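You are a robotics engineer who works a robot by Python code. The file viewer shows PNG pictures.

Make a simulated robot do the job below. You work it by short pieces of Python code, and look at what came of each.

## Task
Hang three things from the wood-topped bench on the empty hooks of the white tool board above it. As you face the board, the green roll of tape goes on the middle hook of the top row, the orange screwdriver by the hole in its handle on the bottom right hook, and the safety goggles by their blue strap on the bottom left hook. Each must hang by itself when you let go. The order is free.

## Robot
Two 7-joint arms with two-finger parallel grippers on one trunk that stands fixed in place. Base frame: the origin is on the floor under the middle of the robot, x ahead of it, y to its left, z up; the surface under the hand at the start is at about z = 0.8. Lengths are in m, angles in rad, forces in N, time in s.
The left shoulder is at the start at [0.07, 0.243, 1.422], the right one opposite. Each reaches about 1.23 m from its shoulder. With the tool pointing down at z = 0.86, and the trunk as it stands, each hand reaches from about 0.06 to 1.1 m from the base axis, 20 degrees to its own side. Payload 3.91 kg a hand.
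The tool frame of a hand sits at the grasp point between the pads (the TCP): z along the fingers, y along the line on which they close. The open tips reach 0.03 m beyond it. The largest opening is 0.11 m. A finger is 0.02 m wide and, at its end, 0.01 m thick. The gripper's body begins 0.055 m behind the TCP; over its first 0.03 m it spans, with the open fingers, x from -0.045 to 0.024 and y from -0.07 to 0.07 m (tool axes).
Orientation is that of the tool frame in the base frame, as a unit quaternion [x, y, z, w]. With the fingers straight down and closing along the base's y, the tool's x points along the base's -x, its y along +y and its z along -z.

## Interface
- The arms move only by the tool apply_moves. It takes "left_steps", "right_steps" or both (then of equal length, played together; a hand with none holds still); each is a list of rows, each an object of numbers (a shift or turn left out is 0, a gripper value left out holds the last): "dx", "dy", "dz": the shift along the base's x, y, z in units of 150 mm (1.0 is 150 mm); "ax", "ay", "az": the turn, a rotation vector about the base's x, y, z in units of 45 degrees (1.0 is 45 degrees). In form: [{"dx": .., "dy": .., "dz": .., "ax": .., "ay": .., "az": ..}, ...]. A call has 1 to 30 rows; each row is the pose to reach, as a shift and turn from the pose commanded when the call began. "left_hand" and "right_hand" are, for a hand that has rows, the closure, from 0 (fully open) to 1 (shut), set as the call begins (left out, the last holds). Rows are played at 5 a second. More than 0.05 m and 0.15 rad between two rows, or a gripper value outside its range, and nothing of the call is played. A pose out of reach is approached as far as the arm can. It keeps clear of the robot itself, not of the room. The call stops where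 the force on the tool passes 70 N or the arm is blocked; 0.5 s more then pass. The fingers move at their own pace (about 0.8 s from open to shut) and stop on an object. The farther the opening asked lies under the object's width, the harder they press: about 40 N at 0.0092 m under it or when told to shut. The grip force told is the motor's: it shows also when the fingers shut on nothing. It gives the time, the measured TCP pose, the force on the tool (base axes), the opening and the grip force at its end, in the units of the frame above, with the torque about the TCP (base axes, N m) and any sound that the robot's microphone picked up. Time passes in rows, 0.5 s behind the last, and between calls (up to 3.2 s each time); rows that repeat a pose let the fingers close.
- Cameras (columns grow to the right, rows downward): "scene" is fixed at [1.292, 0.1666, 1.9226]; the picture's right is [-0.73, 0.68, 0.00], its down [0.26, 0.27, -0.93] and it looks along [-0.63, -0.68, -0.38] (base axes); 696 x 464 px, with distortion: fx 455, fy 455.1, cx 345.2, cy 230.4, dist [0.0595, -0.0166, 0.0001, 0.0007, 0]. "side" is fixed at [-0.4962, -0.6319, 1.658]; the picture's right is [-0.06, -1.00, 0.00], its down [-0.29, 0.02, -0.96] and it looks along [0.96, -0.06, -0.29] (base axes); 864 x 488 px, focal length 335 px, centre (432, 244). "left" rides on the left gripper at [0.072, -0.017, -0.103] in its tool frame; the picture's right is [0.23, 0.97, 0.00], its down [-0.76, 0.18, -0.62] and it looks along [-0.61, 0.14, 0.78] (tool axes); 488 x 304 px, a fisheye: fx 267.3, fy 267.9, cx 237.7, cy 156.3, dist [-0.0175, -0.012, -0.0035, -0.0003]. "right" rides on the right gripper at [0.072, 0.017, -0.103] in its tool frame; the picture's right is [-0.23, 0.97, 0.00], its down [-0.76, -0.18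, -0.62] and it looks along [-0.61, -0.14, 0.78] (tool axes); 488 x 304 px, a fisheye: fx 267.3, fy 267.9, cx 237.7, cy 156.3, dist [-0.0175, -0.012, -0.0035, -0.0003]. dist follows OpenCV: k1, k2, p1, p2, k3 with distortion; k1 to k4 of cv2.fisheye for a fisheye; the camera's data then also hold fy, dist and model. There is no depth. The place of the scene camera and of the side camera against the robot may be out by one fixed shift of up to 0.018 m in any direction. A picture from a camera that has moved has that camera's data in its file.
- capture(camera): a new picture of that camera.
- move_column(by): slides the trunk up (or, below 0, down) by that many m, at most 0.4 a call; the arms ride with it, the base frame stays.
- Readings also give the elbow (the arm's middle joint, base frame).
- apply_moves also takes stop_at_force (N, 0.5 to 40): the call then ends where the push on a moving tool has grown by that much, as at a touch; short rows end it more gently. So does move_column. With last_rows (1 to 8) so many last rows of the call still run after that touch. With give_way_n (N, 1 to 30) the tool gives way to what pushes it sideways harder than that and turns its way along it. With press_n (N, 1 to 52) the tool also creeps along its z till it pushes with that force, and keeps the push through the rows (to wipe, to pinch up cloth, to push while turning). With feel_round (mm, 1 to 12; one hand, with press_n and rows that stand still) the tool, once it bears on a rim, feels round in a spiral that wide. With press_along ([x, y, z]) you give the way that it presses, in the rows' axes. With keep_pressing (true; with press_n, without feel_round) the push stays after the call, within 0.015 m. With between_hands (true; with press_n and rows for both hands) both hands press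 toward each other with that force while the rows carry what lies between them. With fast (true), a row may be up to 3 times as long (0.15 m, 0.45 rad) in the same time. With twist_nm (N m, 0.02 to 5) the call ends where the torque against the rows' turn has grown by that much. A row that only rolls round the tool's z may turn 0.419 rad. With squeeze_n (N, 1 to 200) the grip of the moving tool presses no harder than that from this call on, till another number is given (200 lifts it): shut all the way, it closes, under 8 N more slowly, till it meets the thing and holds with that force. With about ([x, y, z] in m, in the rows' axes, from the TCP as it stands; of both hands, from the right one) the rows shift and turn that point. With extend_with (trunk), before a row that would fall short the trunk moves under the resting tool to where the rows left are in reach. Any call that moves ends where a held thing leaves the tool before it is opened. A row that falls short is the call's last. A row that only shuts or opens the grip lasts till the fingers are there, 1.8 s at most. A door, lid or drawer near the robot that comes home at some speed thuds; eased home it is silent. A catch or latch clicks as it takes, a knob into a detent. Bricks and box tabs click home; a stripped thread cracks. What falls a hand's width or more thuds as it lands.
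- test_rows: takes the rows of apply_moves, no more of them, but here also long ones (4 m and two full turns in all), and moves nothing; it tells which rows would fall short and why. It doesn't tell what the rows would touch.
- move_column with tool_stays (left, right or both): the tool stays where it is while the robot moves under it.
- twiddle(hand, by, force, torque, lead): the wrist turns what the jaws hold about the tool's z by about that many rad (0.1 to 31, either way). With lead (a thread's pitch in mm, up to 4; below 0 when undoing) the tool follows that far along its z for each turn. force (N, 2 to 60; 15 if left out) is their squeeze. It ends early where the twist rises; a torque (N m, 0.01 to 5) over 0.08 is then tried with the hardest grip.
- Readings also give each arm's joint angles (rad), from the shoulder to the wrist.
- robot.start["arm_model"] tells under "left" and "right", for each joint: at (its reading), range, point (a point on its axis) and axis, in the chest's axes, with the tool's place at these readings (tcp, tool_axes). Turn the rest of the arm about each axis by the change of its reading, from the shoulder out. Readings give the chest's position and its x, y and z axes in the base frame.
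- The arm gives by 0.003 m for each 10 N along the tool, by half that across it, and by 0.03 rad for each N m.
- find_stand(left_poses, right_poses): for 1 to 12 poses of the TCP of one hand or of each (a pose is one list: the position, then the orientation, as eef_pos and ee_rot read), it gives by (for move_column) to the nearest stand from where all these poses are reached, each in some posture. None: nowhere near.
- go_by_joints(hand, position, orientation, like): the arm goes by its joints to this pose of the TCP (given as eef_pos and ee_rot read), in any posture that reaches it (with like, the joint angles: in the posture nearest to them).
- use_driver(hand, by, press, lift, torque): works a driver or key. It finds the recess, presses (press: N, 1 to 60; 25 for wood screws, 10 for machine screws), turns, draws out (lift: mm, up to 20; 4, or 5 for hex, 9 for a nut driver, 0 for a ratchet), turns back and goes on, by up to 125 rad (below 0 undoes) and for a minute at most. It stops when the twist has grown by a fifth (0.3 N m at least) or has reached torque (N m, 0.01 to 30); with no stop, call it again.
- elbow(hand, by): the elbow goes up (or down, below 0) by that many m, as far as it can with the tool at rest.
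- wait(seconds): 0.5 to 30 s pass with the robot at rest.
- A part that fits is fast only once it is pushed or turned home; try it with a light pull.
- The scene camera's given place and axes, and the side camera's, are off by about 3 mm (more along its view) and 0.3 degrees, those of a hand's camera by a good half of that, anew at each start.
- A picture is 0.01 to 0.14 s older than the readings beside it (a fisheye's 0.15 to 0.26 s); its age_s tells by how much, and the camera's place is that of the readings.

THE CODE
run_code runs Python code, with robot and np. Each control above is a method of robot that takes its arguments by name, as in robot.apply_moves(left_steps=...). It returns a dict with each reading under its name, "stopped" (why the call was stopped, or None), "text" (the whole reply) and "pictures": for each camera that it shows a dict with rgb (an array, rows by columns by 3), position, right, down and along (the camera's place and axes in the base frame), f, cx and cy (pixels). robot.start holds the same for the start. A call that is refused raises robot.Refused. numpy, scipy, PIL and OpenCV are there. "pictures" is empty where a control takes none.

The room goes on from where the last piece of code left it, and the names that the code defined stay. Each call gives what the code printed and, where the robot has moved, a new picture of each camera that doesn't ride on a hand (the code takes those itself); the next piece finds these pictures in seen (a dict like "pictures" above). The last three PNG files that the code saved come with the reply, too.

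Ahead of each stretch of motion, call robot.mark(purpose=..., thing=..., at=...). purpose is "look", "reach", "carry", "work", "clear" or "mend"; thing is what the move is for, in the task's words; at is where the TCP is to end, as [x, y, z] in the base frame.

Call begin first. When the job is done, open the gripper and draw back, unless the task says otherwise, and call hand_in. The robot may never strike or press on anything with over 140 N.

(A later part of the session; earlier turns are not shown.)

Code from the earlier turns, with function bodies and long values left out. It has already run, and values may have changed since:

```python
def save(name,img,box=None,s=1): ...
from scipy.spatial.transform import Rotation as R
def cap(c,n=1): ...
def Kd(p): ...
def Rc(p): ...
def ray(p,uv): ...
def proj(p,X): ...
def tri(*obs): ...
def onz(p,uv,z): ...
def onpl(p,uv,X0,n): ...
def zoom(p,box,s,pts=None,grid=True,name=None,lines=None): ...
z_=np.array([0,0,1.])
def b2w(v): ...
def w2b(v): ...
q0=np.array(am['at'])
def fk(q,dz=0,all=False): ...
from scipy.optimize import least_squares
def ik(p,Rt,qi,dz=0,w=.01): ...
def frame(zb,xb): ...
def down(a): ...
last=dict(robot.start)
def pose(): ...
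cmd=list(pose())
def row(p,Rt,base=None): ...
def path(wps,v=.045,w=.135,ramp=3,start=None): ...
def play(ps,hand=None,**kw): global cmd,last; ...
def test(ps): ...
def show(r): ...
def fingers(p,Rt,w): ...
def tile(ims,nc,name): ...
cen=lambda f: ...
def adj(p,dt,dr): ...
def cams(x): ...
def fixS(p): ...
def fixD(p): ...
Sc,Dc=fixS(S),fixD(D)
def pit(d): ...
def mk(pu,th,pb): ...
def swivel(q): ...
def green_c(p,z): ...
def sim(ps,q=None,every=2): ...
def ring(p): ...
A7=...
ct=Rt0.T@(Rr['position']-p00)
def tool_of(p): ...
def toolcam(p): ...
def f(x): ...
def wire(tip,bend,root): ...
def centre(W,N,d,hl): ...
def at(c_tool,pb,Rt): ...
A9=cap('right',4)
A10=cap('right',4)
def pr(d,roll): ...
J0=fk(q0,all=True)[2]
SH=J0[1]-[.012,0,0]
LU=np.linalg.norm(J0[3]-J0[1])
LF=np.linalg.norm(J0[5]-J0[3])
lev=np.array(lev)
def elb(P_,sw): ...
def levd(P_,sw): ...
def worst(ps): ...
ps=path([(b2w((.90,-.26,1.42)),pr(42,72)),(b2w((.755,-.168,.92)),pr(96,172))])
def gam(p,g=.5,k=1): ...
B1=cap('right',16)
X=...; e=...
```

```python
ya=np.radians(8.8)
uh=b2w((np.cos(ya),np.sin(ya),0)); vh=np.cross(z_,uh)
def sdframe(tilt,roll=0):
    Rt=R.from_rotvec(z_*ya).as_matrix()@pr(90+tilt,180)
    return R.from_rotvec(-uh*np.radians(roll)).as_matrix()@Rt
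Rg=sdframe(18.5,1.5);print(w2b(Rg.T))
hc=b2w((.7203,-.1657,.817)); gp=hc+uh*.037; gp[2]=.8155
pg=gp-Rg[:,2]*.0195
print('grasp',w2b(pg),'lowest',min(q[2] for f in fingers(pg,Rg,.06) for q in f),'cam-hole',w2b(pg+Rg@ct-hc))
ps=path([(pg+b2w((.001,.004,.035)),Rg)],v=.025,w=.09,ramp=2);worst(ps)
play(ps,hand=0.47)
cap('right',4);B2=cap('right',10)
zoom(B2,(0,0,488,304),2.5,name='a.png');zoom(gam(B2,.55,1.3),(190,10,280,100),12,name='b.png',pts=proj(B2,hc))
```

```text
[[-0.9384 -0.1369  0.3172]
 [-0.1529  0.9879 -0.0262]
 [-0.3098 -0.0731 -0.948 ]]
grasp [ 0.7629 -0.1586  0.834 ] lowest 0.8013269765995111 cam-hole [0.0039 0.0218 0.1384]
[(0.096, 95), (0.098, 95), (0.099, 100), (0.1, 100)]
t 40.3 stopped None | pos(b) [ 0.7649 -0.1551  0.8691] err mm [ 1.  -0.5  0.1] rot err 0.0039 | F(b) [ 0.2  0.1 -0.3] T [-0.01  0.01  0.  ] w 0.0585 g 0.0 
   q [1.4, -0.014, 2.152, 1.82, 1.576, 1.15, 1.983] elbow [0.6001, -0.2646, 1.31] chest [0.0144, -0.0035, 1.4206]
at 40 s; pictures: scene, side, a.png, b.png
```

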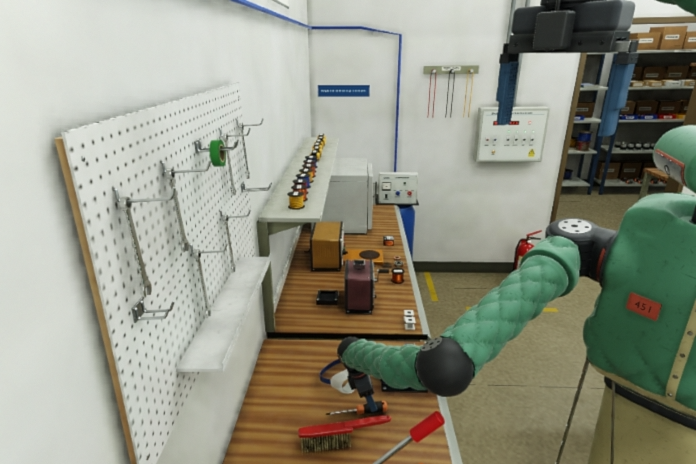

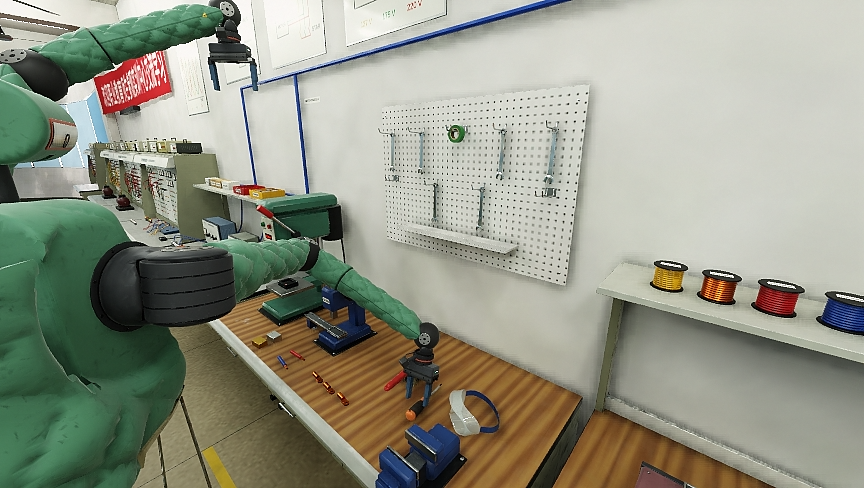

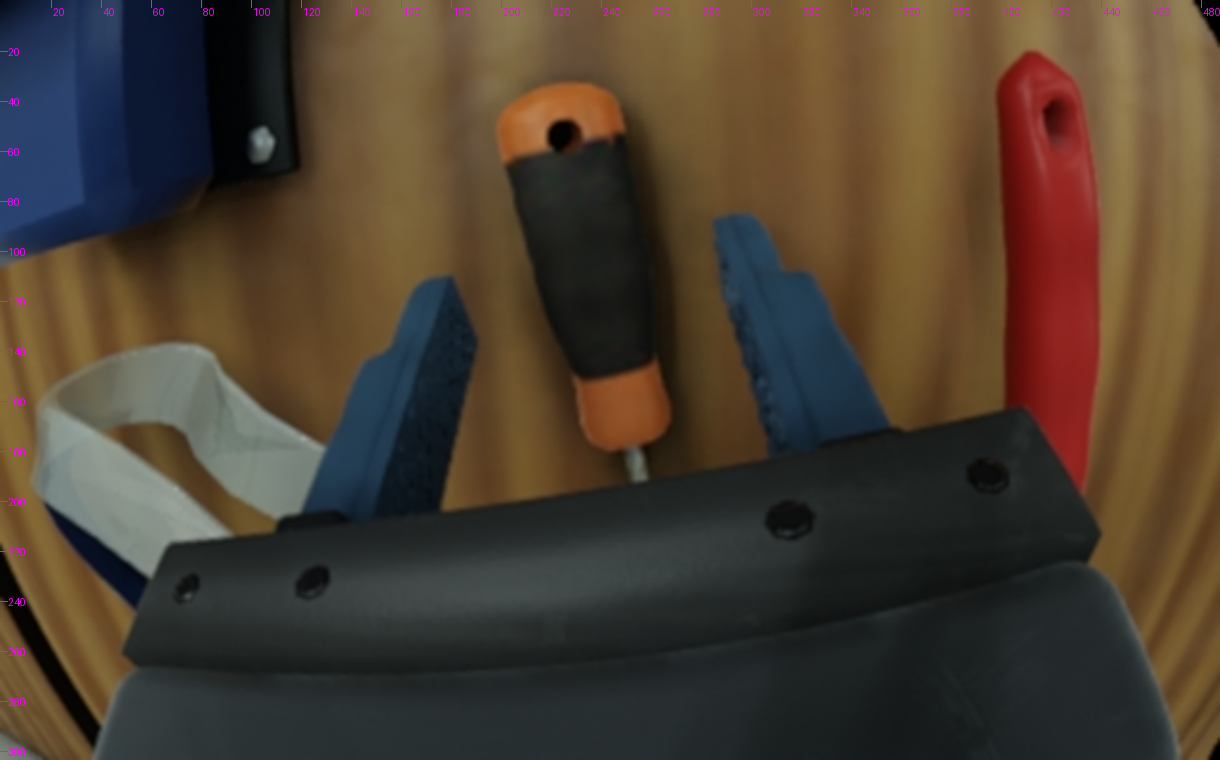

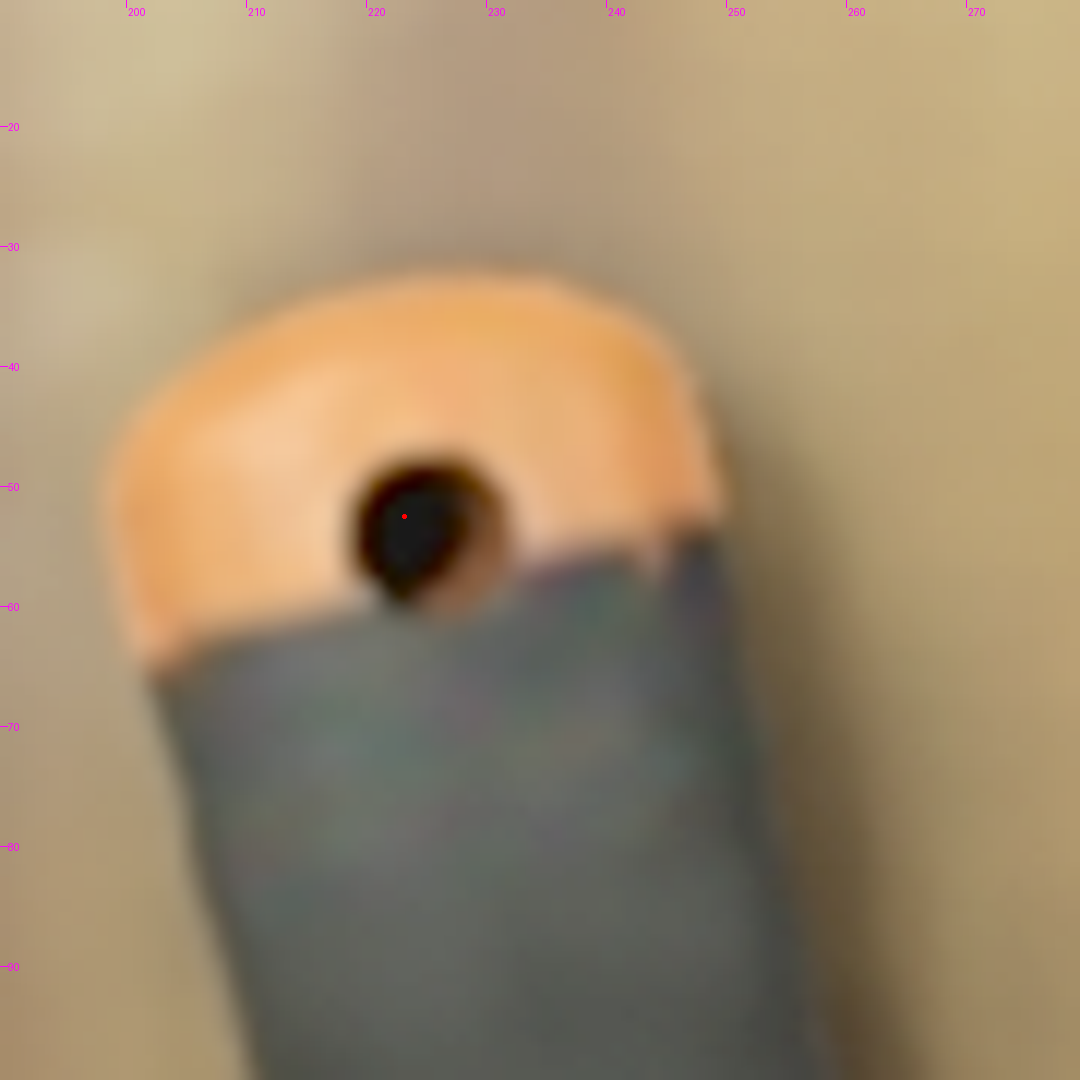

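```python
Rg=sdframe(19.3,3.5)
pg=gp-Rg[:,2]*.0205+vh*.0003
print('grasp',w2b(pg),'lowest',min(q[2] for f in fingers(pg,Rg,.05) for q in f),'cam-hole',w2b(pg+Rg@ct-hc))
ps=path([(pg,Rg)],v=.014,w=.09,ramp=2);worst(ps)
play(ps,hand=0.55)
print(np.linalg.norm(lev-last['right_elbow'],axis=1).min())
play([tuple(cmd)],hand=1.0)
cap('right',3);B3=cap('right',6)
zoom(B3,(0,0,488,304),2.5,name='a.png');zoom(gam(B3,.55,1.3),(180,10,280,100),11,name='b.png')
```

```text
grasp [ 0.7633 -0.1575  0.8348] lowest 0.8011149365095072 cam-hole [0.0054 0.0274 0.139 ]
[(0.1, 100), (0.101, 100), (0.103, 100), (0.104, 100)]
t 41.5 stopped None | pos(b) [ 0.7636 -0.1585  0.8343] err mm [ 0.3 -0.9 -0.5] rot err 0.0024 | F(b) [-0.1 -0.1 -0.1] T [-0.01  0.01  0.  ] w 0.0492 g 0.0 
   q [1.346, -0.014, 2.168, 1.766, 1.587, 1.119, 2.032] elbow [0.5957, -0.2646, 1.2777] chest [0.0141, -0.0034, 1.4206]
0.10370136503747106
t 42.6 stopped None | pos(b) [ 0.7639 -0.158   0.8345] err mm [ 0.6 -0.5 -0.3] rot err 0.0048 | F(b) [-0.1 -0.8  0. ] T [ 0.02 -0.01  0.02] w 0.032 g 40.4 
   q [1.344, -0.014, 2.166, 1.765, 1.583, 1.121, 2.035] elbow [0.5957, -0.2646, 1.2777] chest [0.0141, -0.0034, 1.4206]
at 43 s; pictures: scene, side, a.png, b.png
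```

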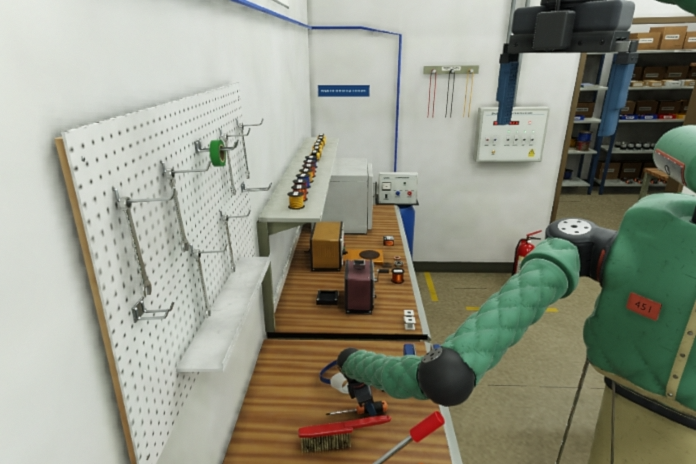

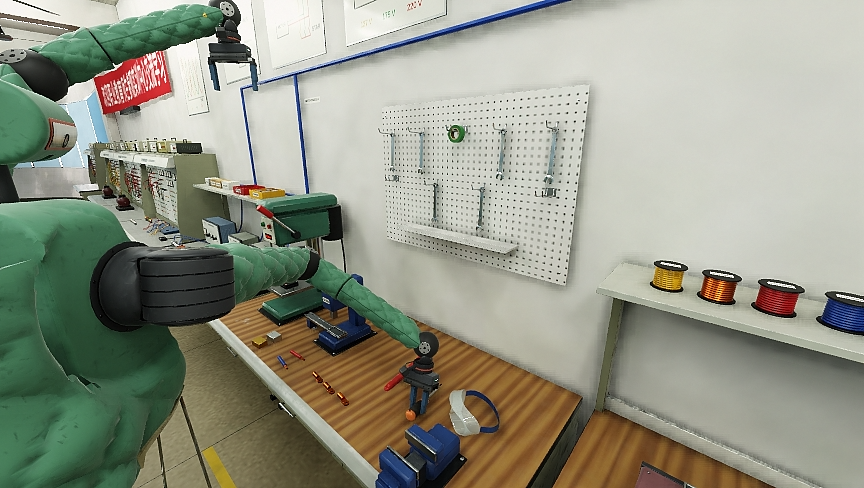

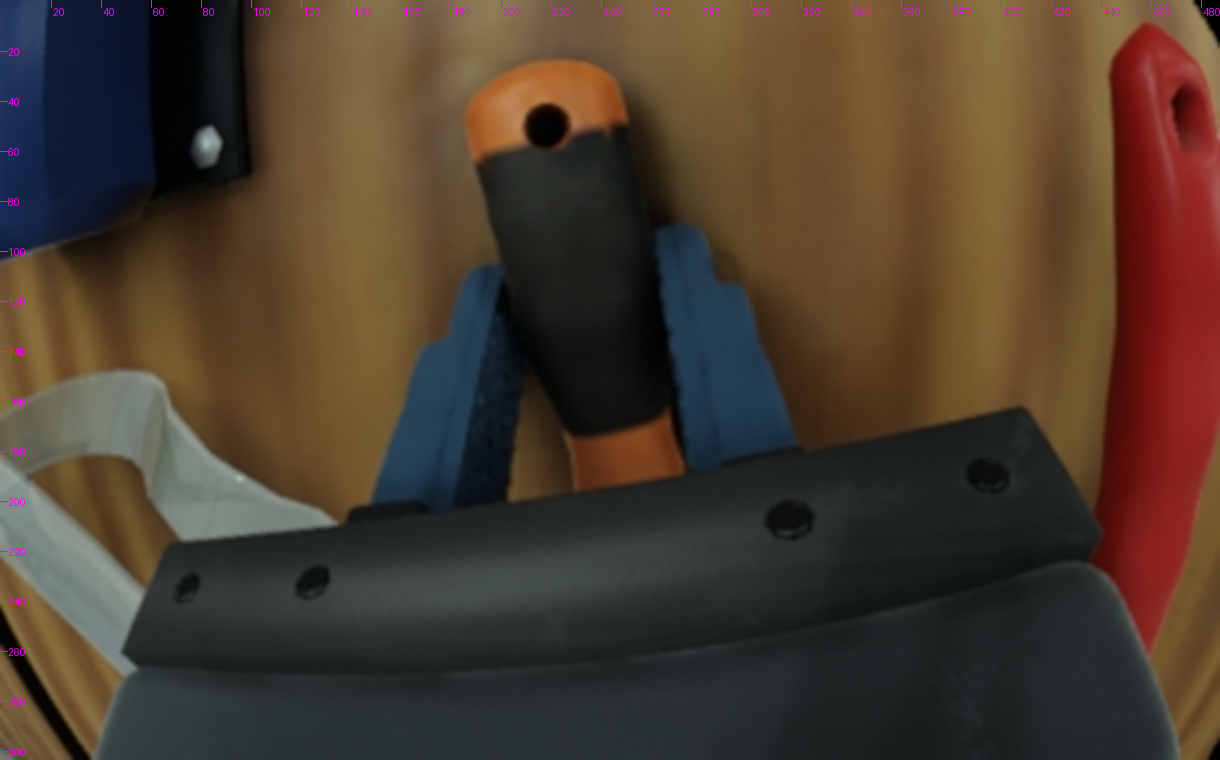

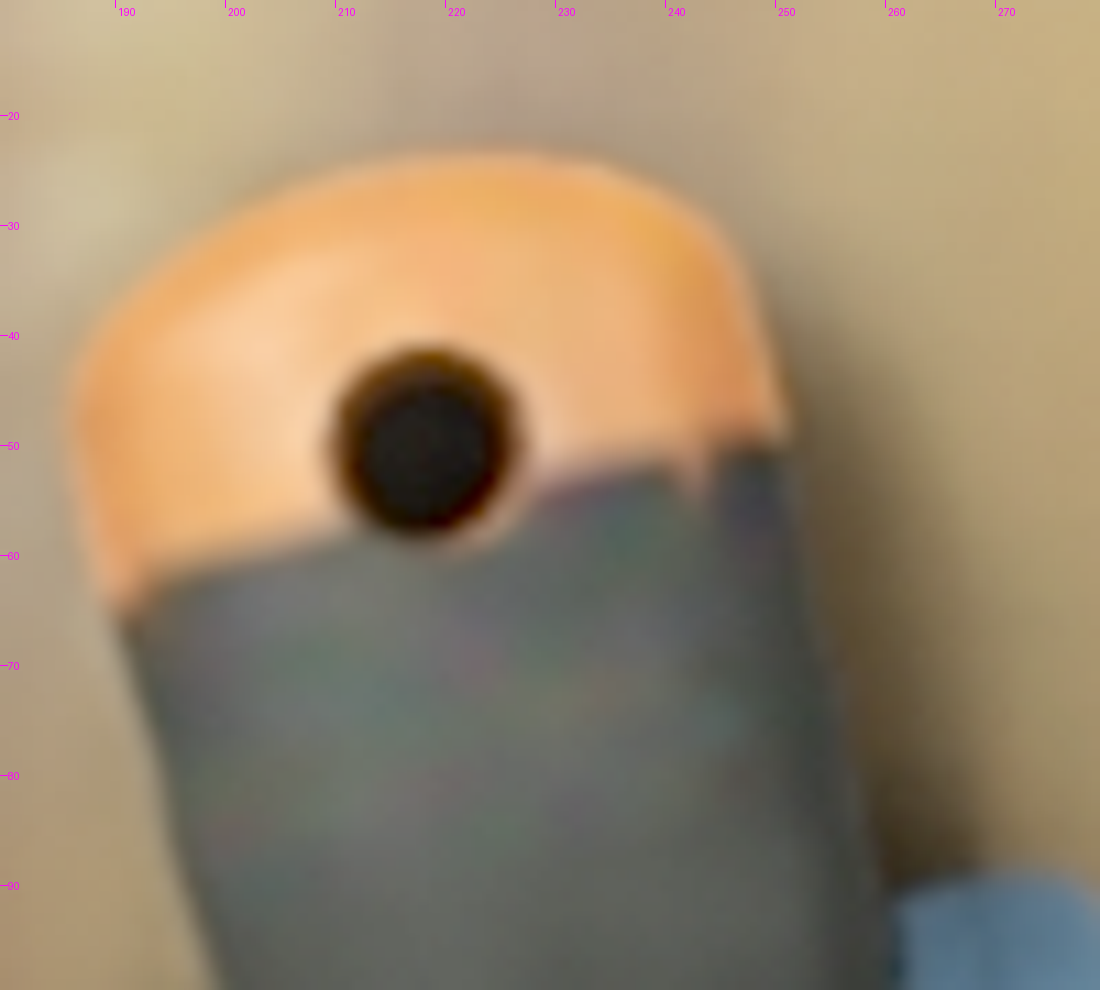

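```python
T=toolcam(B3)
hz=ray(T,(218.2,50.3)); p,Rt=tool_of(B3)
dist=np.linalg.norm(onz(B3,(218.2,50.3),.8172)-B3['position']);print(dist)
hcT=ct+hz*dist
hx=Rt.T@(hc-b2w((.908,-.1352,.807)));hx-=hz*(hx@hz);hx/=np.linalg.norm(hx)
HR=np.array([hx,np.cross(hz,hx),hz]).T;print(hcT,HR.T)
def sd(pb,d): return at(hcT,pb,pit(d)@HR.T)
Ptop=sd((1.035,-.295,1.567),52)
ps=path([(b2w((.768,-.175,.92)),sdframe(17,2)),(b2w((.87,-.26,1.27)),pr(72,88)),Ptop])
print(len(ps));worst(ps)
ps2=path([sd((1.07,-.358,1.548),58)],start=ps[-1]);ps3=path([sd((1.095,-.358,1.505),30),sd((1.13,-.358,1.50),3)],start=ps2[-1])
q=sim(ps+ps2+ps3,every=3);test(ps+ps2+ps3)
```

```text
0.1412055906045783
[ 0.0378 -0.0009  0.0314] [[ 0.9685 -0.0054  0.249 ]
 [-0.027   0.9916  0.1263]
 [-0.2476 -0.129   0.9602]]
28
[(0.102, 100), (0.101, 95), (0.098, 95), (0.097, 90), (0.097, 90), (0.097, 85), (0.097, 85), (0.097, 80), (0.097, 80), (0.101, 75), (0.104, 75), (0.112, 75), (0.124, 75), (0.137, 70), (0.149, 70), (0.153, 70), (0.159, 70), (0.166, 65), (0.172, 65), (0.179, 65), (0.188, 65), (0.197, 65), (0.208, 65), (0.219, 65), (0.23, 65), (0.243, 65), (0.251, 65), (0.256, 65)]
0 [ 1.36 -0.01  2.16  1.79  1.59  1.13  2.01] 0.0 sw 104 elb [0.62 0.24 1.28] lever 0.097
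3 [ 1.48 -0.02  2.06  1.94  1.57  1.15  1.76] 0.0 sw 103 elb [0.63 0.25 1.35] lever 0.127
6 [ 1.57 -0.04  1.93  2.05  1.61  1.13  1.29] 0.0 sw 102 elb [0.63 0.26 1.4 ] lever 0.169
9 [ 1.67 -0.02  1.81  2.09  1.67  1.16  0.82] 0.0 sw 102 elb [0.63 0.25 1.46] lever 0.222
12 [1.76 0.03 1.71 2.09 1.71 1.23 0.38] 0.0 sw 103 elb [0.65 0.22 1.51] lever 0.282
15 [1.82 0.04 1.6  2.05 1.72 1.28 0.02] 0.0 sw 103 elb [0.65 0.21 1.55] lever 0.32
18 [ 1.82  0.03  1.49  2.02  1.75  1.25 -0.3 ] 0.0 sw 99 elb [0.64 0.22 1.55] lever 0.322
21 [ 1.83  0.03  1.39  1.98  1.84  1.24 -0.66] 0.0 sw 96 elb [0.64 0.22 1.56] lever 0.33
24 [ 1.85  0.06  1.32  1.93  1.96  1.26 -1.03] 0.0 sw 94 elb [0.65 0.2  1.57] lever 0.344
27 [ 1.86  0.09  1.27  1.88  2.05  1.31 -1.27] 0.0 sw 93 elb [0.65 0.19 1.58] lever 0.355
30 [ 1.87  0.21  1.28  1.76  1.98  1.33 -1.25] 0.0 sw 94 elb [0.69 0.13 1.58] lever 0.383
33 [ 1.85  0.22  1.33  1.78  2.13  1.27 -1.31] 0.0 sw 95 elb [0.69 0.13 1.57] lever 0.375
36 [ 1.76  0.22  1.47  1.85  2.65  1.18 -1.5 ] 0.0 sw 95 elb [0.7  0.14 1.52] lever 0.331
39 [ 2.81  0.61  2.14  1.79  2.86  1.   -3.  ] 0.037 sw -179 elb [ 0.58 -0.24  1.82] lever 0.626
41 [ 2.79  0.66  2.17  1.75  2.86  1.12 -3.  ] 0.056 sw -178 elb [ 0.6  -0.25  1.79] lever 0.625
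right hand would fall short: row 28, 29, 30 (row 28: joint 5 at its end (1 is at the shoulder); short by 0.005 m and 0.035 rad; another posture of the arm reaches the last pose; with extend_with the robot looks for a place from which the rows are in reach)
at 43 s; pictures: scene, side
```

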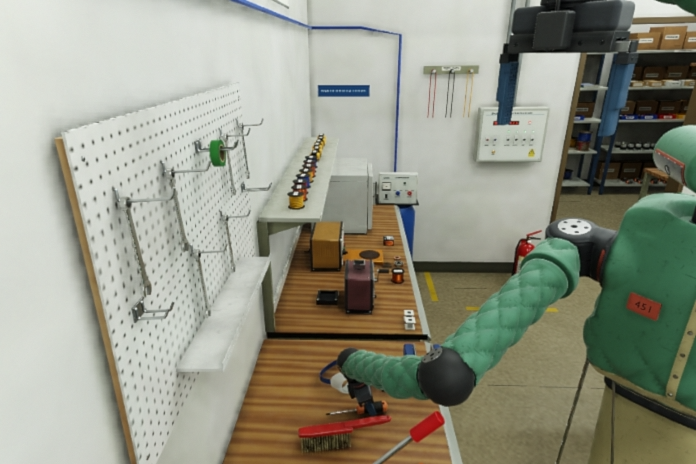

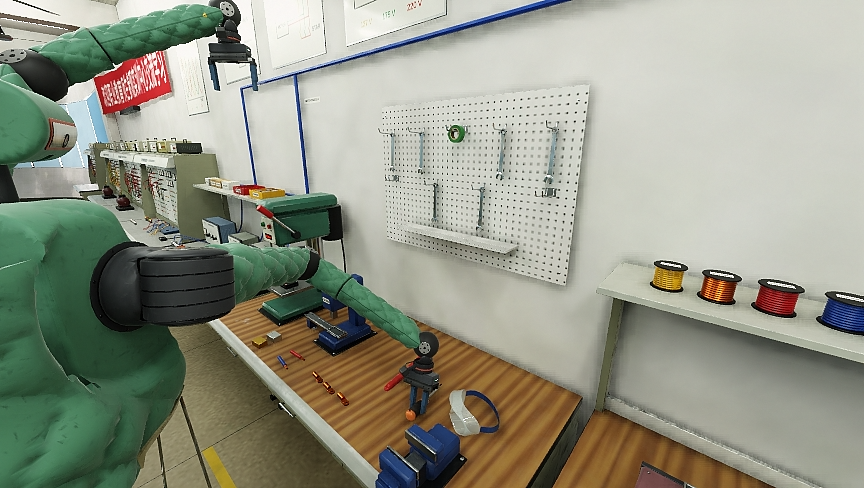

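```python
def iksw(P_,sw,qi,dz=0):
    def f(q):
        a,b=fk(q,dz); return np.r_[(a-P_[0])*3,R.from_matrix(b@P_[1].T).as_rotvec(),np.radians((swivel(q)-sw+180)%360-180)]
    return least_squares(f,qi).x
for d in (58,30,15,3):
    P_=sd({58:(1.08,-.358,1.53),30:(1.095,-.358,1.505),15:(1.11,-.358,1.5),3:(1.13,-.358,1.50)}[d],d)
    q=np.array([2.3,.5,1.8,1.8,2.3,1,-1.8])
    for sw in (160,130,100,70,40,10,-20,-50,-80):
        q=iksw(P_,sw,q);print(d,sw,q.round(2),w2b(fk(q,all=True)[2][3]).round(2))
```

```text
58 160 [ 2.7   0.27  1.92  1.72  1.28  0.43 -1.32] [ 0.52 -0.08  1.87]
58 130 [ 2.32  0.19  1.64  1.72  1.66  0.84 -1.39] [0.61 0.06 1.77]
58 100 [ 1.93  0.22  1.36  1.72  1.94  1.24 -1.28] [0.68 0.12 1.61]
58 70 [ 1.56  0.35  1.11  1.72  2.23  1.59 -1.08] [0.74 0.09 1.43]
58 40 [ 1.2   0.55  0.9   1.72  2.61  1.87 -0.77] [ 0.75 -0.03  1.28]
58 10 [ 0.84  0.81  0.77  1.72  3.09  1.99 -0.35] [ 0.72 -0.21  1.2 ]
58 -20 [0.38 1.09 0.79 1.72 3.58 1.91 0.08] [ 0.66 -0.39  1.22]
58 -50 [-0.54  1.3   1.29  1.72  3.98  1.66  0.42] [ 0.57 -0.52  1.32]
58 -80 [-1.85  1.22  2.2   1.72  4.29  1.32  0.65] [ 0.5  -0.58  1.49]
30 160 [ 2.63  0.35  1.97  1.85  2.63  0.7  -2.51] [ 0.57 -0.09  1.84]
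30 130 [ 2.23  0.24  1.75  1.85  2.57  0.93 -2.  ] [0.64 0.06 1.73]
30 100 [ 1.82  0.21  1.51  1.85  2.64  1.15 -1.57] [0.7  0.14 1.55]
30 70 [ 1.41  0.29  1.27  1.85  2.8   1.33 -1.15] [0.72 0.11 1.35]
30 40 [ 1.02  0.44  1.07  1.85  3.02  1.43 -0.73] [ 0.71 -0.01  1.18]
30 10 [ 0.62  0.66  0.95  1.85  3.26  1.43 -0.29] [ 0.66 -0.19  1.1 ]
30 -20 [0.16 0.9  0.94 1.85 3.47 1.33 0.14] [ 0.59 -0.38  1.11]
30 -50 [-0.5   1.11  1.16  1.85  3.64  1.16  0.56] [ 0.52 -0.53  1.23]
30 -80 [-1.48  1.17  1.73  1.85  3.71  0.93  0.99] [ 0.47 -0.6   1.41]
15 160 [ 2.56  0.43  2.03  1.83  2.89  0.98 -2.67] [ 0.61 -0.1   1.81]
15 130 [ 2.17  0.29  1.83  1.83  2.94  1.07 -2.18] [0.67 0.05 1.69]
15 100 [ 1.76  0.23  1.59  1.83  3.03  1.14 -1.71] [0.71 0.13 1.51]
15 70 [ 1.35  0.27  1.35  1.83  3.14  1.17 -1.24] [0.71 0.11 1.31]
15 40 [ 0.95  0.4   1.14  1.83  3.25  1.14 -0.78] [ 0.69 -0.    1.15]
15 10 [ 0.55  0.59  0.99  1.83  3.34  1.08 -0.3 ] [ 0.63 -0.18  1.06]
15 -20 [0.12 0.83 0.93 1.83 3.39 0.98 0.19] [ 0.57 -0.37  1.08]
15 -50 [-0.44  1.05  1.06  1.83  3.37  0.87  0.71] [ 0.51 -0.52  1.19]
15 -80 [-1.33  1.17  1.51  1.83  3.29  0.79  1.28] [ 0.47 -0.6   1.38]
3 160 [ 2.49  0.5   2.09  1.75  3.04  1.17 -2.73] [ 0.64 -0.11  1.77]
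3 130 [ 2.11  0.34  1.89  1.75  3.19  1.18 -2.28] [0.69 0.04 1.66]
3 100 [ 1.71  0.26  1.65  1.75  3.33  1.13 -1.83] [0.72 0.12 1.48]
3 70 [ 1.31  0.28  1.41  1.75  3.43  1.04 -1.37] [0.71 0.1  1.29]
3 40 [ 0.92  0.39  1.18  1.75  3.48  0.9  -0.89] [ 0.68 -0.    1.13]
3 10 [ 0.54  0.57  1.    1.75  3.44  0.77 -0.36] [ 0.62 -0.17  1.05]
3 -20 [0.13 0.79 0.9  1.75 3.29 0.68 0.26] [ 0.57 -0.35  1.07]
3 -50 [-0.37  1.03  0.95  1.75  3.07  0.66  0.94] [ 0.52 -0.51  1.18]
3 -80 [-1.19  1.2   1.34  1.75  2.89  0.73  1.59] [ 0.49 -0.58  1.35]
at 43 s; pictures: none, as the robot has not moved
```

```python
Plift=(b2w((.785,-.195,1.0)),sdframe(12,0))
pl=path([(b2w((.765,-.16,.875)),sdframe(18.5,3)),Plift],v=.04,ramp=2)
qa=sim(pl)
qb=iksw(Ptop,98,np.array([1.86,.09,1.27,1.88,-1.09,-1.31,1.87]));print(qb)
tipT=hcT-hx*.19
def jsim(qa,qb,extra):
    pa,pb=fk(qa)[0],fk(qb)[0]
    for t in np.linspace(0,1,13):
        q=qa+(qb-qa)*t;p,Rt,J,A=fk(q,all=True);u=(pb-pa)/np.linalg.norm(pb-pa)
        arm=np.vstack([np.linspace(J[1],J[3],20),np.linspace(J[3],J[5],20)])
        print(round(t,2),w2b(p).round(2),'z',w2b(Rt[:,2]).round(2),'x',w2b(Rt[:,0]).round(2),'tip',w2b(p+Rt@extra).round(2),'dev',round(np.linalg.norm(np.cross(p-pa,u)),3),'lev',round(np.linalg.norm(arm[:,None]-lev[None],axis=2).min(),3))
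jsim(qa,qb,tipT)
```

```text
0 [ 1.37 -0.02  2.16  1.79  1.58  1.13  2.01] 0.0 sw 104 elb [0.62 0.24 1.28] lever 0.097
2 [ 1.45 -0.02  2.1   1.89  1.58  1.16  1.93] 0.0 sw 104 elb [0.63 0.25 1.33] lever 0.117
4 [1.53 0.01 2.04 1.95 1.57 1.2  1.84] 0.0 sw 105 elb [0.64 0.24 1.38] lever 0.156
5 [1.55 0.02 2.02 1.96 1.56 1.21 1.82] 0.0 sw 105 elb [0.65 0.23 1.39] lever 0.167
[ 1.9215  0.0725  1.321   1.8834 -1.1327 -1.2446  1.8406]
0.0 [ 0.79 -0.19  1.  ] z [-0.21 -0.03 -0.98] x [-0.97 -0.15  0.21] tip [ 0.93 -0.17  0.99] dev 0.0 lev 0.167
0.08 [ 0.8  -0.25  1.05] z [-0.23 -0.32 -0.92] x [-0.93 -0.22  0.3 ] tip [ 0.94 -0.22  1.02] dev 0.05 lev 0.184
0.17 [ 0.82 -0.31  1.11] z [-0.19 -0.57 -0.8 ] x [-0.87 -0.27  0.4 ] tip [ 0.95 -0.26  1.07] dev 0.092 lev 0.201
0.25 [ 0.85 -0.35  1.18] z [-0.1  -0.77 -0.63] x [-0.8  -0.32  0.51] tip [ 0.96 -0.29  1.12] dev 0.122 lev 0.219
0.33 [ 0.88 -0.38  1.26] z [ 0.04 -0.89 -0.45] x [-0.71 -0.35  0.62] tip [ 0.98 -0.31  1.18] dev 0.137 lev 0.237
0.42 [ 0.92 -0.39  1.33] z [ 0.21 -0.94 -0.28] x [-0.59 -0.35  0.72] tip [ 1.   -0.33  1.23] dev 0.139 lev 0.255
0.5 [ 0.96 -0.4   1.4 ] z [ 0.4  -0.9  -0.15] x [-0.46 -0.34  0.82] tip [ 1.02 -0.33  1.28] dev 0.129 lev 0.273
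0.58 [ 0.99 -0.38  1.45] z [ 0.58 -0.81 -0.08] x [-0.3  -0.3   0.91] tip [ 1.02 -0.33  1.32] dev 0.113 lev 0.292
0.67 [ 1.02 -0.37  1.5 ] z [ 0.73 -0.68 -0.07] x [-0.13 -0.24  0.96] tip [ 1.02 -0.32  1.36] dev 0.093 lev 0.31
0.75 [ 1.03 -0.35  1.52] z [ 0.84 -0.53 -0.14] x [ 0.06 -0.17  0.98] tip [ 1.01 -0.31  1.38] dev 0.075 lev 0.329
0.83 [ 1.03 -0.32  1.54] z [ 0.89 -0.38 -0.27] x [ 0.25 -0.1   0.96] tip [ 0.98 -0.3   1.4 ] dev 0.056 lev 0.347
0.92 [ 1.02 -0.31  1.55] z [ 0.87 -0.24 -0.43] x [ 0.44 -0.03  0.9 ] tip [ 0.94 -0.3   1.43] dev 0.032 lev 0.365
1.0 [ 0.99 -0.29  1.56] z [ 0.79 -0.13 -0.6 ] x [0.61 0.03 0.79] tip [ 0.89 -0.3   1.45] dev 0.0 lev 0.382
at 43 s; pictures: none, as the robot has not moved
```

```python
print('spool shelf corner',w2b(tri((Sc,(322,219)),(Dc,(597,289)))[0]))
Ptop=sd((.985,-.275,1.582),42)
qb=iksw(Ptop,98,qb);print(qb);jsim(qa,qb,hcT+hx*.015+hz*.016);jsim(qa,qb,tipT)
```

```text
spool shelf corner [ 0.9434 -0.6035  1.3116]
[ 1.9075 -0.0105  1.3155  2.0554 -0.9391 -1.2507  1.7272]
0.0 [ 0.79 -0.19  1.  ] z [-0.21 -0.03 -0.98] x [-0.97 -0.15  0.21] tip [ 0.73 -0.21  0.96] dev 0.0 lev 0.167
0.08 [ 0.79 -0.25  1.05] z [-0.22 -0.31 -0.92] x [-0.93 -0.21  0.29] tip [ 0.74 -0.28  1.02] dev 0.051 lev 0.182
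0.17 [ 0.81 -0.3   1.11] z [-0.18 -0.56 -0.81] x [-0.88 -0.27  0.39] tip [ 0.76 -0.35  1.09] dev 0.094 lev 0.197
0.25 [ 0.83 -0.35  1.18] z [-0.1  -0.76 -0.64] x [-0.81 -0.31  0.5 ] tip [ 0.79 -0.4   1.18] dev 0.125 lev 0.213
0.33 [ 0.85 -0.37  1.26] z [ 0.03 -0.89 -0.46] x [-0.72 -0.33  0.6 ] tip [ 0.82 -0.44  1.27] dev 0.143 lev 0.229
0.42 [ 0.88 -0.39  1.33] z [ 0.19 -0.94 -0.29] x [-0.62 -0.34  0.71] tip [ 0.87 -0.45  1.35] dev 0.148 lev 0.246
0.5 [ 0.91 -0.39  1.4 ] z [ 0.36 -0.92 -0.14] x [-0.49 -0.32  0.81] tip [ 0.91 -0.45  1.43] dev 0.141 lev 0.263
0.58 [ 0.94 -0.38  1.45] z [ 0.53 -0.84 -0.06] x [-0.35 -0.28  0.89] tip [ 0.95 -0.44  1.5 ] dev 0.125 lev 0.281
0.67 [ 0.96 -0.36  1.5 ] z [ 0.69 -0.72 -0.03] x [-0.19 -0.23  0.95] tip [ 0.99 -0.41  1.54] dev 0.105 lev 0.298
0.75 [ 0.98 -0.34  1.53] z [ 0.81 -0.58 -0.07] x [-0.03 -0.16  0.99] tip [ 1.02 -0.38  1.57] dev 0.083 lev 0.316
0.83 [ 0.98 -0.32  1.55] z [ 0.89 -0.42 -0.16] x [ 0.14 -0.09  0.99] tip [ 1.03 -0.34  1.59] dev 0.06 lev 0.333
0.92 [ 0.96 -0.29  1.56] z [ 0.92 -0.27 -0.3 ] x [ 0.3  -0.03  0.95] tip [ 1.03 -0.31  1.59] dev 0.033 lev 0.35
1.0 [ 0.94 -0.27  1.56] z [ 0.88 -0.13 -0.46] x [0.46 0.03 0.89] tip [ 1.01 -0.27  1.58] dev 0.0 lev 0.367
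0.0 [ 0.79 -0.19  1.  ] z [-0.21 -0.03 -0.98] x [-0.97 -0.15  0.21] tip [ 0.93 -0.17  0.99] dev 0.0 lev 0.167
0.08 [ 0.79 -0.25  1.05] z [-0.22 -0.31 -0.92] x [-0.93 -0.21  0.29] tip [ 0.93 -0.22  1.02] dev 0.051 lev 0.182
0.17 [ 0.81 -0.3   1.11] z [-0.18 -0.56 -0.81] x [-0.88 -0.27  0.39] tip [ 0.94 -0.26  1.07] dev 0.094 lev 0.197
0.25 [ 0.83 -0.35  1.18] z [-0.1  -0.76 -0.64] x [-0.81 -0.31  0.5 ] tip [ 0.95 -0.29  1.12] dev 0.125 lev 0.213
0.33 [ 0.85 -0.37  1.26] z [ 0.03 -0.89 -0.46] x [-0.72 -0.33  0.6 ] tip [ 0.96 -0.31  1.18] dev 0.143 lev 0.229
0.42 [ 0.88 -0.39  1.33] z [ 0.19 -0.94 -0.29] x [-0.62 -0.34  0.71] tip [ 0.97 -0.33  1.23] dev 0.148 lev 0.246
0.5 [ 0.91 -0.39  1.4 ] z [ 0.36 -0.92 -0.14] x [-0.49 -0.32  0.81] tip [ 0.98 -0.33  1.28] dev 0.141 lev 0.263
0.58 [ 0.94 -0.38  1.45] z [ 0.53 -0.84 -0.06] x [-0.35 -0.28  0.89] tip [ 0.98 -0.33  1.32] dev 0.125 lev 0.281
0.67 [ 0.96 -0.36  1.5 ] z [ 0.69 -0.72 -0.03] x [-0.19 -0.23  0.95] tip [ 0.98 -0.32  1.36] dev 0.105 lev 0.298
0.75 [ 0.98 -0.34  1.53] z [ 0.81 -0.58 -0.07] x [-0.03 -0.16  0.99] tip [ 0.97 -0.31  1.39] dev 0.083 lev 0.316
0.83 [ 0.98 -0.32  1.55] z [ 0.89 -0.42 -0.16] x [ 0.14 -0.09  0.99] tip [ 0.94 -0.3   1.41] dev 0.06 lev 0.333
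0.92 [ 0.96 -0.29  1.56] z [ 0.92 -0.27 -0.3 ] x [ 0.3  -0.03  0.95] tip [ 0.91 -0.29  1.42] dev 0.033 lev 0.35
1.0 [ 0.94 -0.27  1.56] z [ 0.88 -0.13 -0.46] x [0.46 0.03 0.89] tip [ 0.86 -0.28  1.44] dev 0.0 lev 0.367
at 43 s; pictures: none, as the robot has not moved
```

```python
def gbj(P_,like):
    global last,cmd
    r=robot.go_by_joints(hand='right',position=list(map(float,P_[0])),orientation=list(map(float,R.from_matrix(P_[1]).as_quat())),like=list(map(float,like)))
    last=r; cmd=list(P_) if not r['stopped'] else list(pose()); show(r); return r
mk('carry','orange screwdriver',(1.09,-.358,1.46))
play(pl)
if not last['stopped']:
    r=gbj(Ptop,qb);print(r['text'][-400:])
cap('right',4);B4=cap('right',8)
BR=b2w([(1.085,-.358,1.522),(1.085,-.380,1.522),(1.095,-.358,1.504),(1.095,-.380,1.504),(1.173,-.358,1.499),(1.173,-.380,1.499)])
zoom(B4,(0,0,488,304),2.5,name='a.png',pts=proj(B4,BR));zoom(B4,(180,0,380,100),7,name='b.png',pts=proj(B4,BR))
```

```text
t 44.3 stopped None | pos(b) [ 0.7857 -0.192   0.998 ] err mm [ 0.7  3.  -2. ] rot err 0.004 | F(b) [-0.6  0.3 -0.5] T [0.02 0.04 0.  ] w 0.032 g 39.0 
   q [1.559, 0.024, 2.025, 1.963, 1.552, 1.208, 1.826] elbow [0.6113, -0.2911, 1.3958] chest [0.0131, -0.0045, 1.4194]
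Traceback (most recent call last):
  File "code31", line 9, in <module>
    r=gbj(Ptop,qb);print(r['text'][-400:])
  File "code31", line 4, in gbj
    r=robot.go_by_joints(hand='right',position=list(map(float,P_[0])),orientation=list(map(float,R.from_matrix(P_[1]).as_quat())),like=list(map(float,like)))
Refused: it found no way there; nothing moved
at 44 s; pictures: scene, side
```

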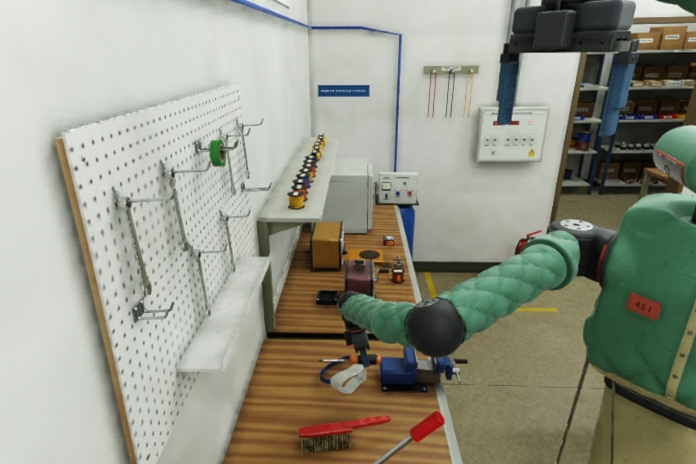

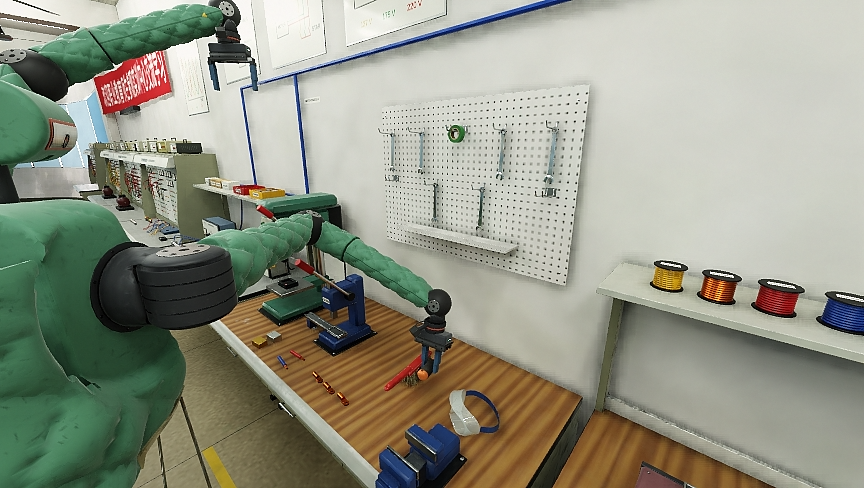

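```python
def jrows(qa,qb,Pb,v=.045,w=.135,Pa=None):
    Pa=Pa or tuple(cmd);fa,fb=fk(qa),fk(qb);W=[]
    ra=R.from_matrix(Pa[1]@fa[1].T).as_rotvec();rb=R.from_matrix(Pb[1]@fb[1].T).as_rotvec()
    for t in np.linspace(0,1,41)[1:]:
        p,Rt=fk(qa+(qb-qa)*t);W.append((p+(1-t)*(Pa[0]-fa[0])+t*(Pb[0]-fb[0]),R.from_rotvec((1-t)*ra+t*rb).as_matrix()@Rt))
    return path(W,v=v,w=w,start=Pa)
qa=np.array(last['right_joint angles'])
ps=jrows(qa,qb,Ptop);print(len(ps))
q=sim(ps)
test(ps+[sd((1.07,-.358,1.548),58),sd((1.095,-.358,1.505),30),sd((1.13,-.358,1.50),3)])
B4=cap('right',6);zoom(gam(B4,.7,1.2),(180,10,280,100),9,name='b.png',pts=[(218.2,50.3)])
```

```text
27
0 [1.55 0.02 2.01 1.96 1.54 1.19 1.82] 0.0 sw 104 elb [0.65 0.23 1.39] lever 0.165
2 [ 1.5  -0.01  1.91  1.97  1.44  1.12  1.79] 0.0 sw 98 elb [0.63 0.24 1.36] lever 0.14
4 [ 1.44 -0.03  1.79  1.98  1.35  1.03  1.73] 0.0 sw 91 elb [0.63 0.25 1.33] lever 0.117
6 [ 1.38 -0.03  1.68  1.98  1.29  0.92  1.64] 0.0 sw 85 elb [0.62 0.25 1.31] lever 0.103
8 [ 1.35 -0.03  1.59  1.99  1.26  0.78  1.51] 0.0 sw 80 elb [0.62 0.24 1.3 ] lever 0.1
10 [ 1.35 -0.01  1.52  2.    1.29  0.61  1.31] 0.0 sw 78 elb [0.63 0.24 1.3 ] lever 0.105
12 [1.42 0.   1.5  2.   1.4  0.39 0.99] 0.0 sw 80 elb [0.64 0.24 1.34] lever 0.125
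14 [1.33 0.03 1.37 2.01 1.88 0.42 0.41] 0.0 sw 71 elb [0.64 0.22 1.29] lever 0.119
16 [1.18 0.11 1.19 2.02 2.22 0.63 0.06] 0.0 sw 57 elb [0.65 0.17 1.22] lever 0.161
18 [ 1.1   0.2   1.07  2.03  2.45  0.86 -0.2 ] 0.0 sw 48 elb [0.66 0.12 1.19] lever 0.208
20 [ 1.09  0.26  1.    2.03  2.6   1.1  -0.42] 0.0 sw 44 elb [0.68 0.09 1.2 ] lever 0.238
22 [ 1.12  0.31  0.95  2.04  2.68  1.37 -0.59] 0.0 sw 43 elb [0.7  0.08 1.22] lever 0.253
24 [ 1.18  0.34  0.9   2.05  2.67  1.66 -0.73] 0.0 sw 43 elb [0.71 0.07 1.25] lever 0.265
26 [ 1.21  0.36  0.87  2.06  2.65  1.82 -0.79] 0.0 sw 43 elb [0.72 0.06 1.26] lever 0.272
every row is in reach
at 44 s; pictures: scene, side, b.png
```

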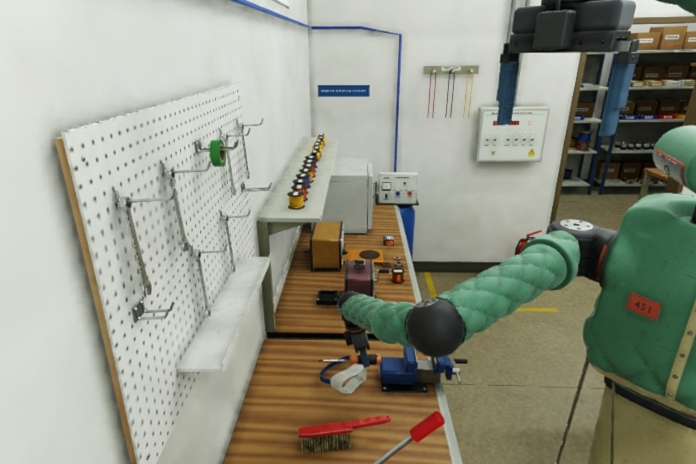

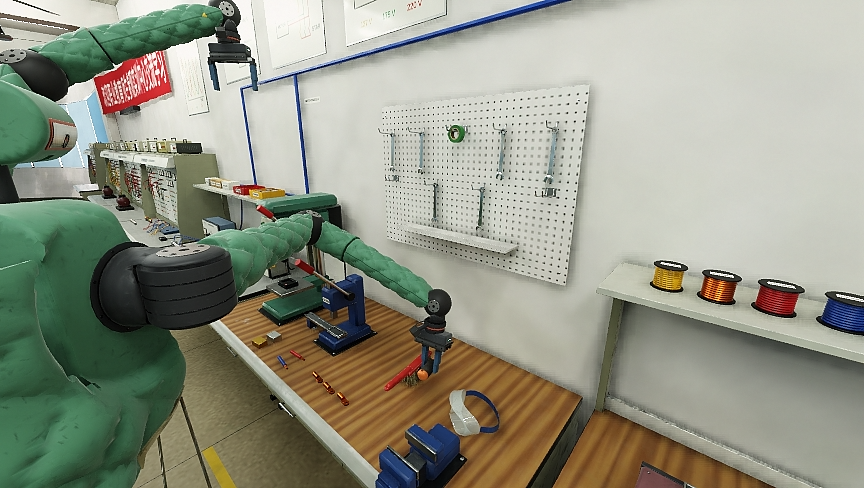

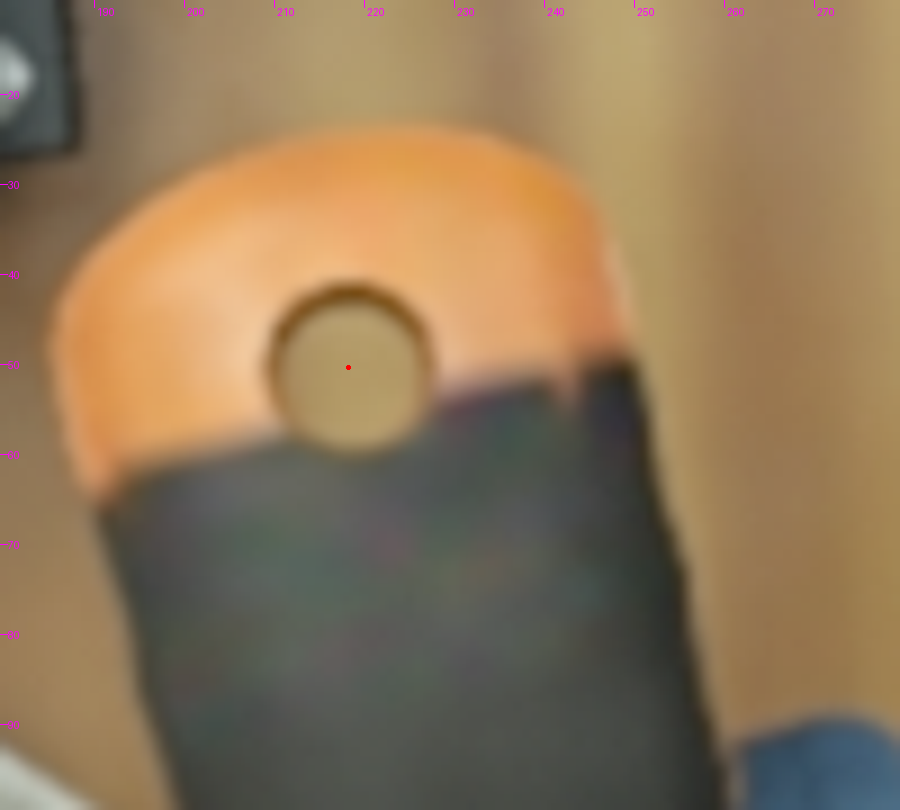

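```python
def simq(ps,q=None):
    q=np.array(last['right_joint angles'] if q is None else q);Q=[]
    for P_ in ps: q,e=ik(*P_,q);Q.append(q)
    return np.array(Q)
def mid(wb,zb,xb):
    Rm=frame(zb,xb);return (b2w(wb)+Rm[:,2]*.19,Rm)
wb=np.array([.82,-.20,1.42]);xb=[-.45,-.3,.8]
zb=np.array([.33,-.9,-.2])
for it in range(8):
    Pm=mid(wb,zb,xb);q=simq(path([Pm]))[-1];J=fk(q,all=True)[2];fd=w2b(J[5]-J[3])/LF;print(zb,q.round(2),round(swivel(q)));zb=zb+.8*(fd-zb)
zb/=np.linalg.norm(zb)
tail=[sd((1.07,-.358,1.548),58),sd((1.13,-.358,1.50),3)]
for dz in (-.3,-.2,-.15,-.1,-.05,0,.05,.1,.15,.2):
    ps=path([mid(wb,zb+[0,0,dz],xb),Ptop],v=.047,w=.145,ramp=2);Q=simq(ps)
    print(dz,len(ps),Q[-1].round(2),np.abs(np.diff(Q,axis=0)).max().round(2),robot.test_rows(right_steps=[row(*x) for x in ps+tail])['text'][:70])
```

```text
[ 0.33 -0.9  -0.2 ] [ 1.51 -0.05  1.52  2.08  1.68  0.28  0.5 ] 85
[ 0.3807 -0.9133  0.0168] [ 1.69 -0.04  1.65  2.08  1.08 -0.15  1.01] 98
[ 0.3915 -0.9123 -0.0869] [ 1.36 -0.03  1.42  2.08  1.88  0.32  0.4 ] 75
[ 0.3959 -0.8953  0.1588] [ 1.55 -0.05  1.55  2.08  1.01 -0.16  1.19] 88
[ 0.3936 -0.9143  0.0547] [ 1.67 -0.05  1.63  2.08  1.05 -0.17  1.06] 96
[ 0.3937 -0.9148 -0.0601] [ 1.8  -0.03  1.73  2.08  1.11 -0.19  0.91] 105
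[ 0.3968 -0.8942 -0.1937] [ 1.39 -0.03  1.43  2.08  1.87  0.41  0.4 ] 77
[ 0.3963 -0.8962  0.1192] [ 1.6  -0.05  1.59  2.08  1.02 -0.17  1.14] 92
-0.3 23 [ 1.39  0.23  0.97  2.06  2.49  1.69 -0.99] 0.26 every row is in reach
-0.2 23 [ 1.34  0.27  0.94  2.06  2.54  1.73 -0.93] 0.27 every row is in reach
-0.15 23 [ 1.31  0.29  0.92  2.06  2.56  1.76 -0.9 ] 0.29 every row is in reach
-0.1 24 [ 1.27  0.31  0.91  2.06  2.59  1.78 -0.87] 0.31 every row is in reach
-0.05 24 [ 1.24  0.34  0.89  2.06  2.62  1.8  -0.83] 0.33 every row is in reach
0 24 [ 1.21  0.36  0.87  2.06  2.65  1.82 -0.79] 0.35 every row is in reach
0.05 25 [ 2.86  0.08  2.01  2.06 -0.85 -0.36  0.84] 0.3 every row is in reach
0.1 25 [ 2.8   0.06  1.97  2.06 -0.93 -0.42  0.96] 0.27 every row is in reach
0.15 25 [ 2.72  0.03  1.91  2.06 -0.98 -0.5   1.08] 0.25 every row is in reach
0.2 25 [ 2.63 -0.    1.85  2.06 -1.02 -0.58  1.19] 0.24 every row is in reach
at 44 s; pictures: scene, side
```

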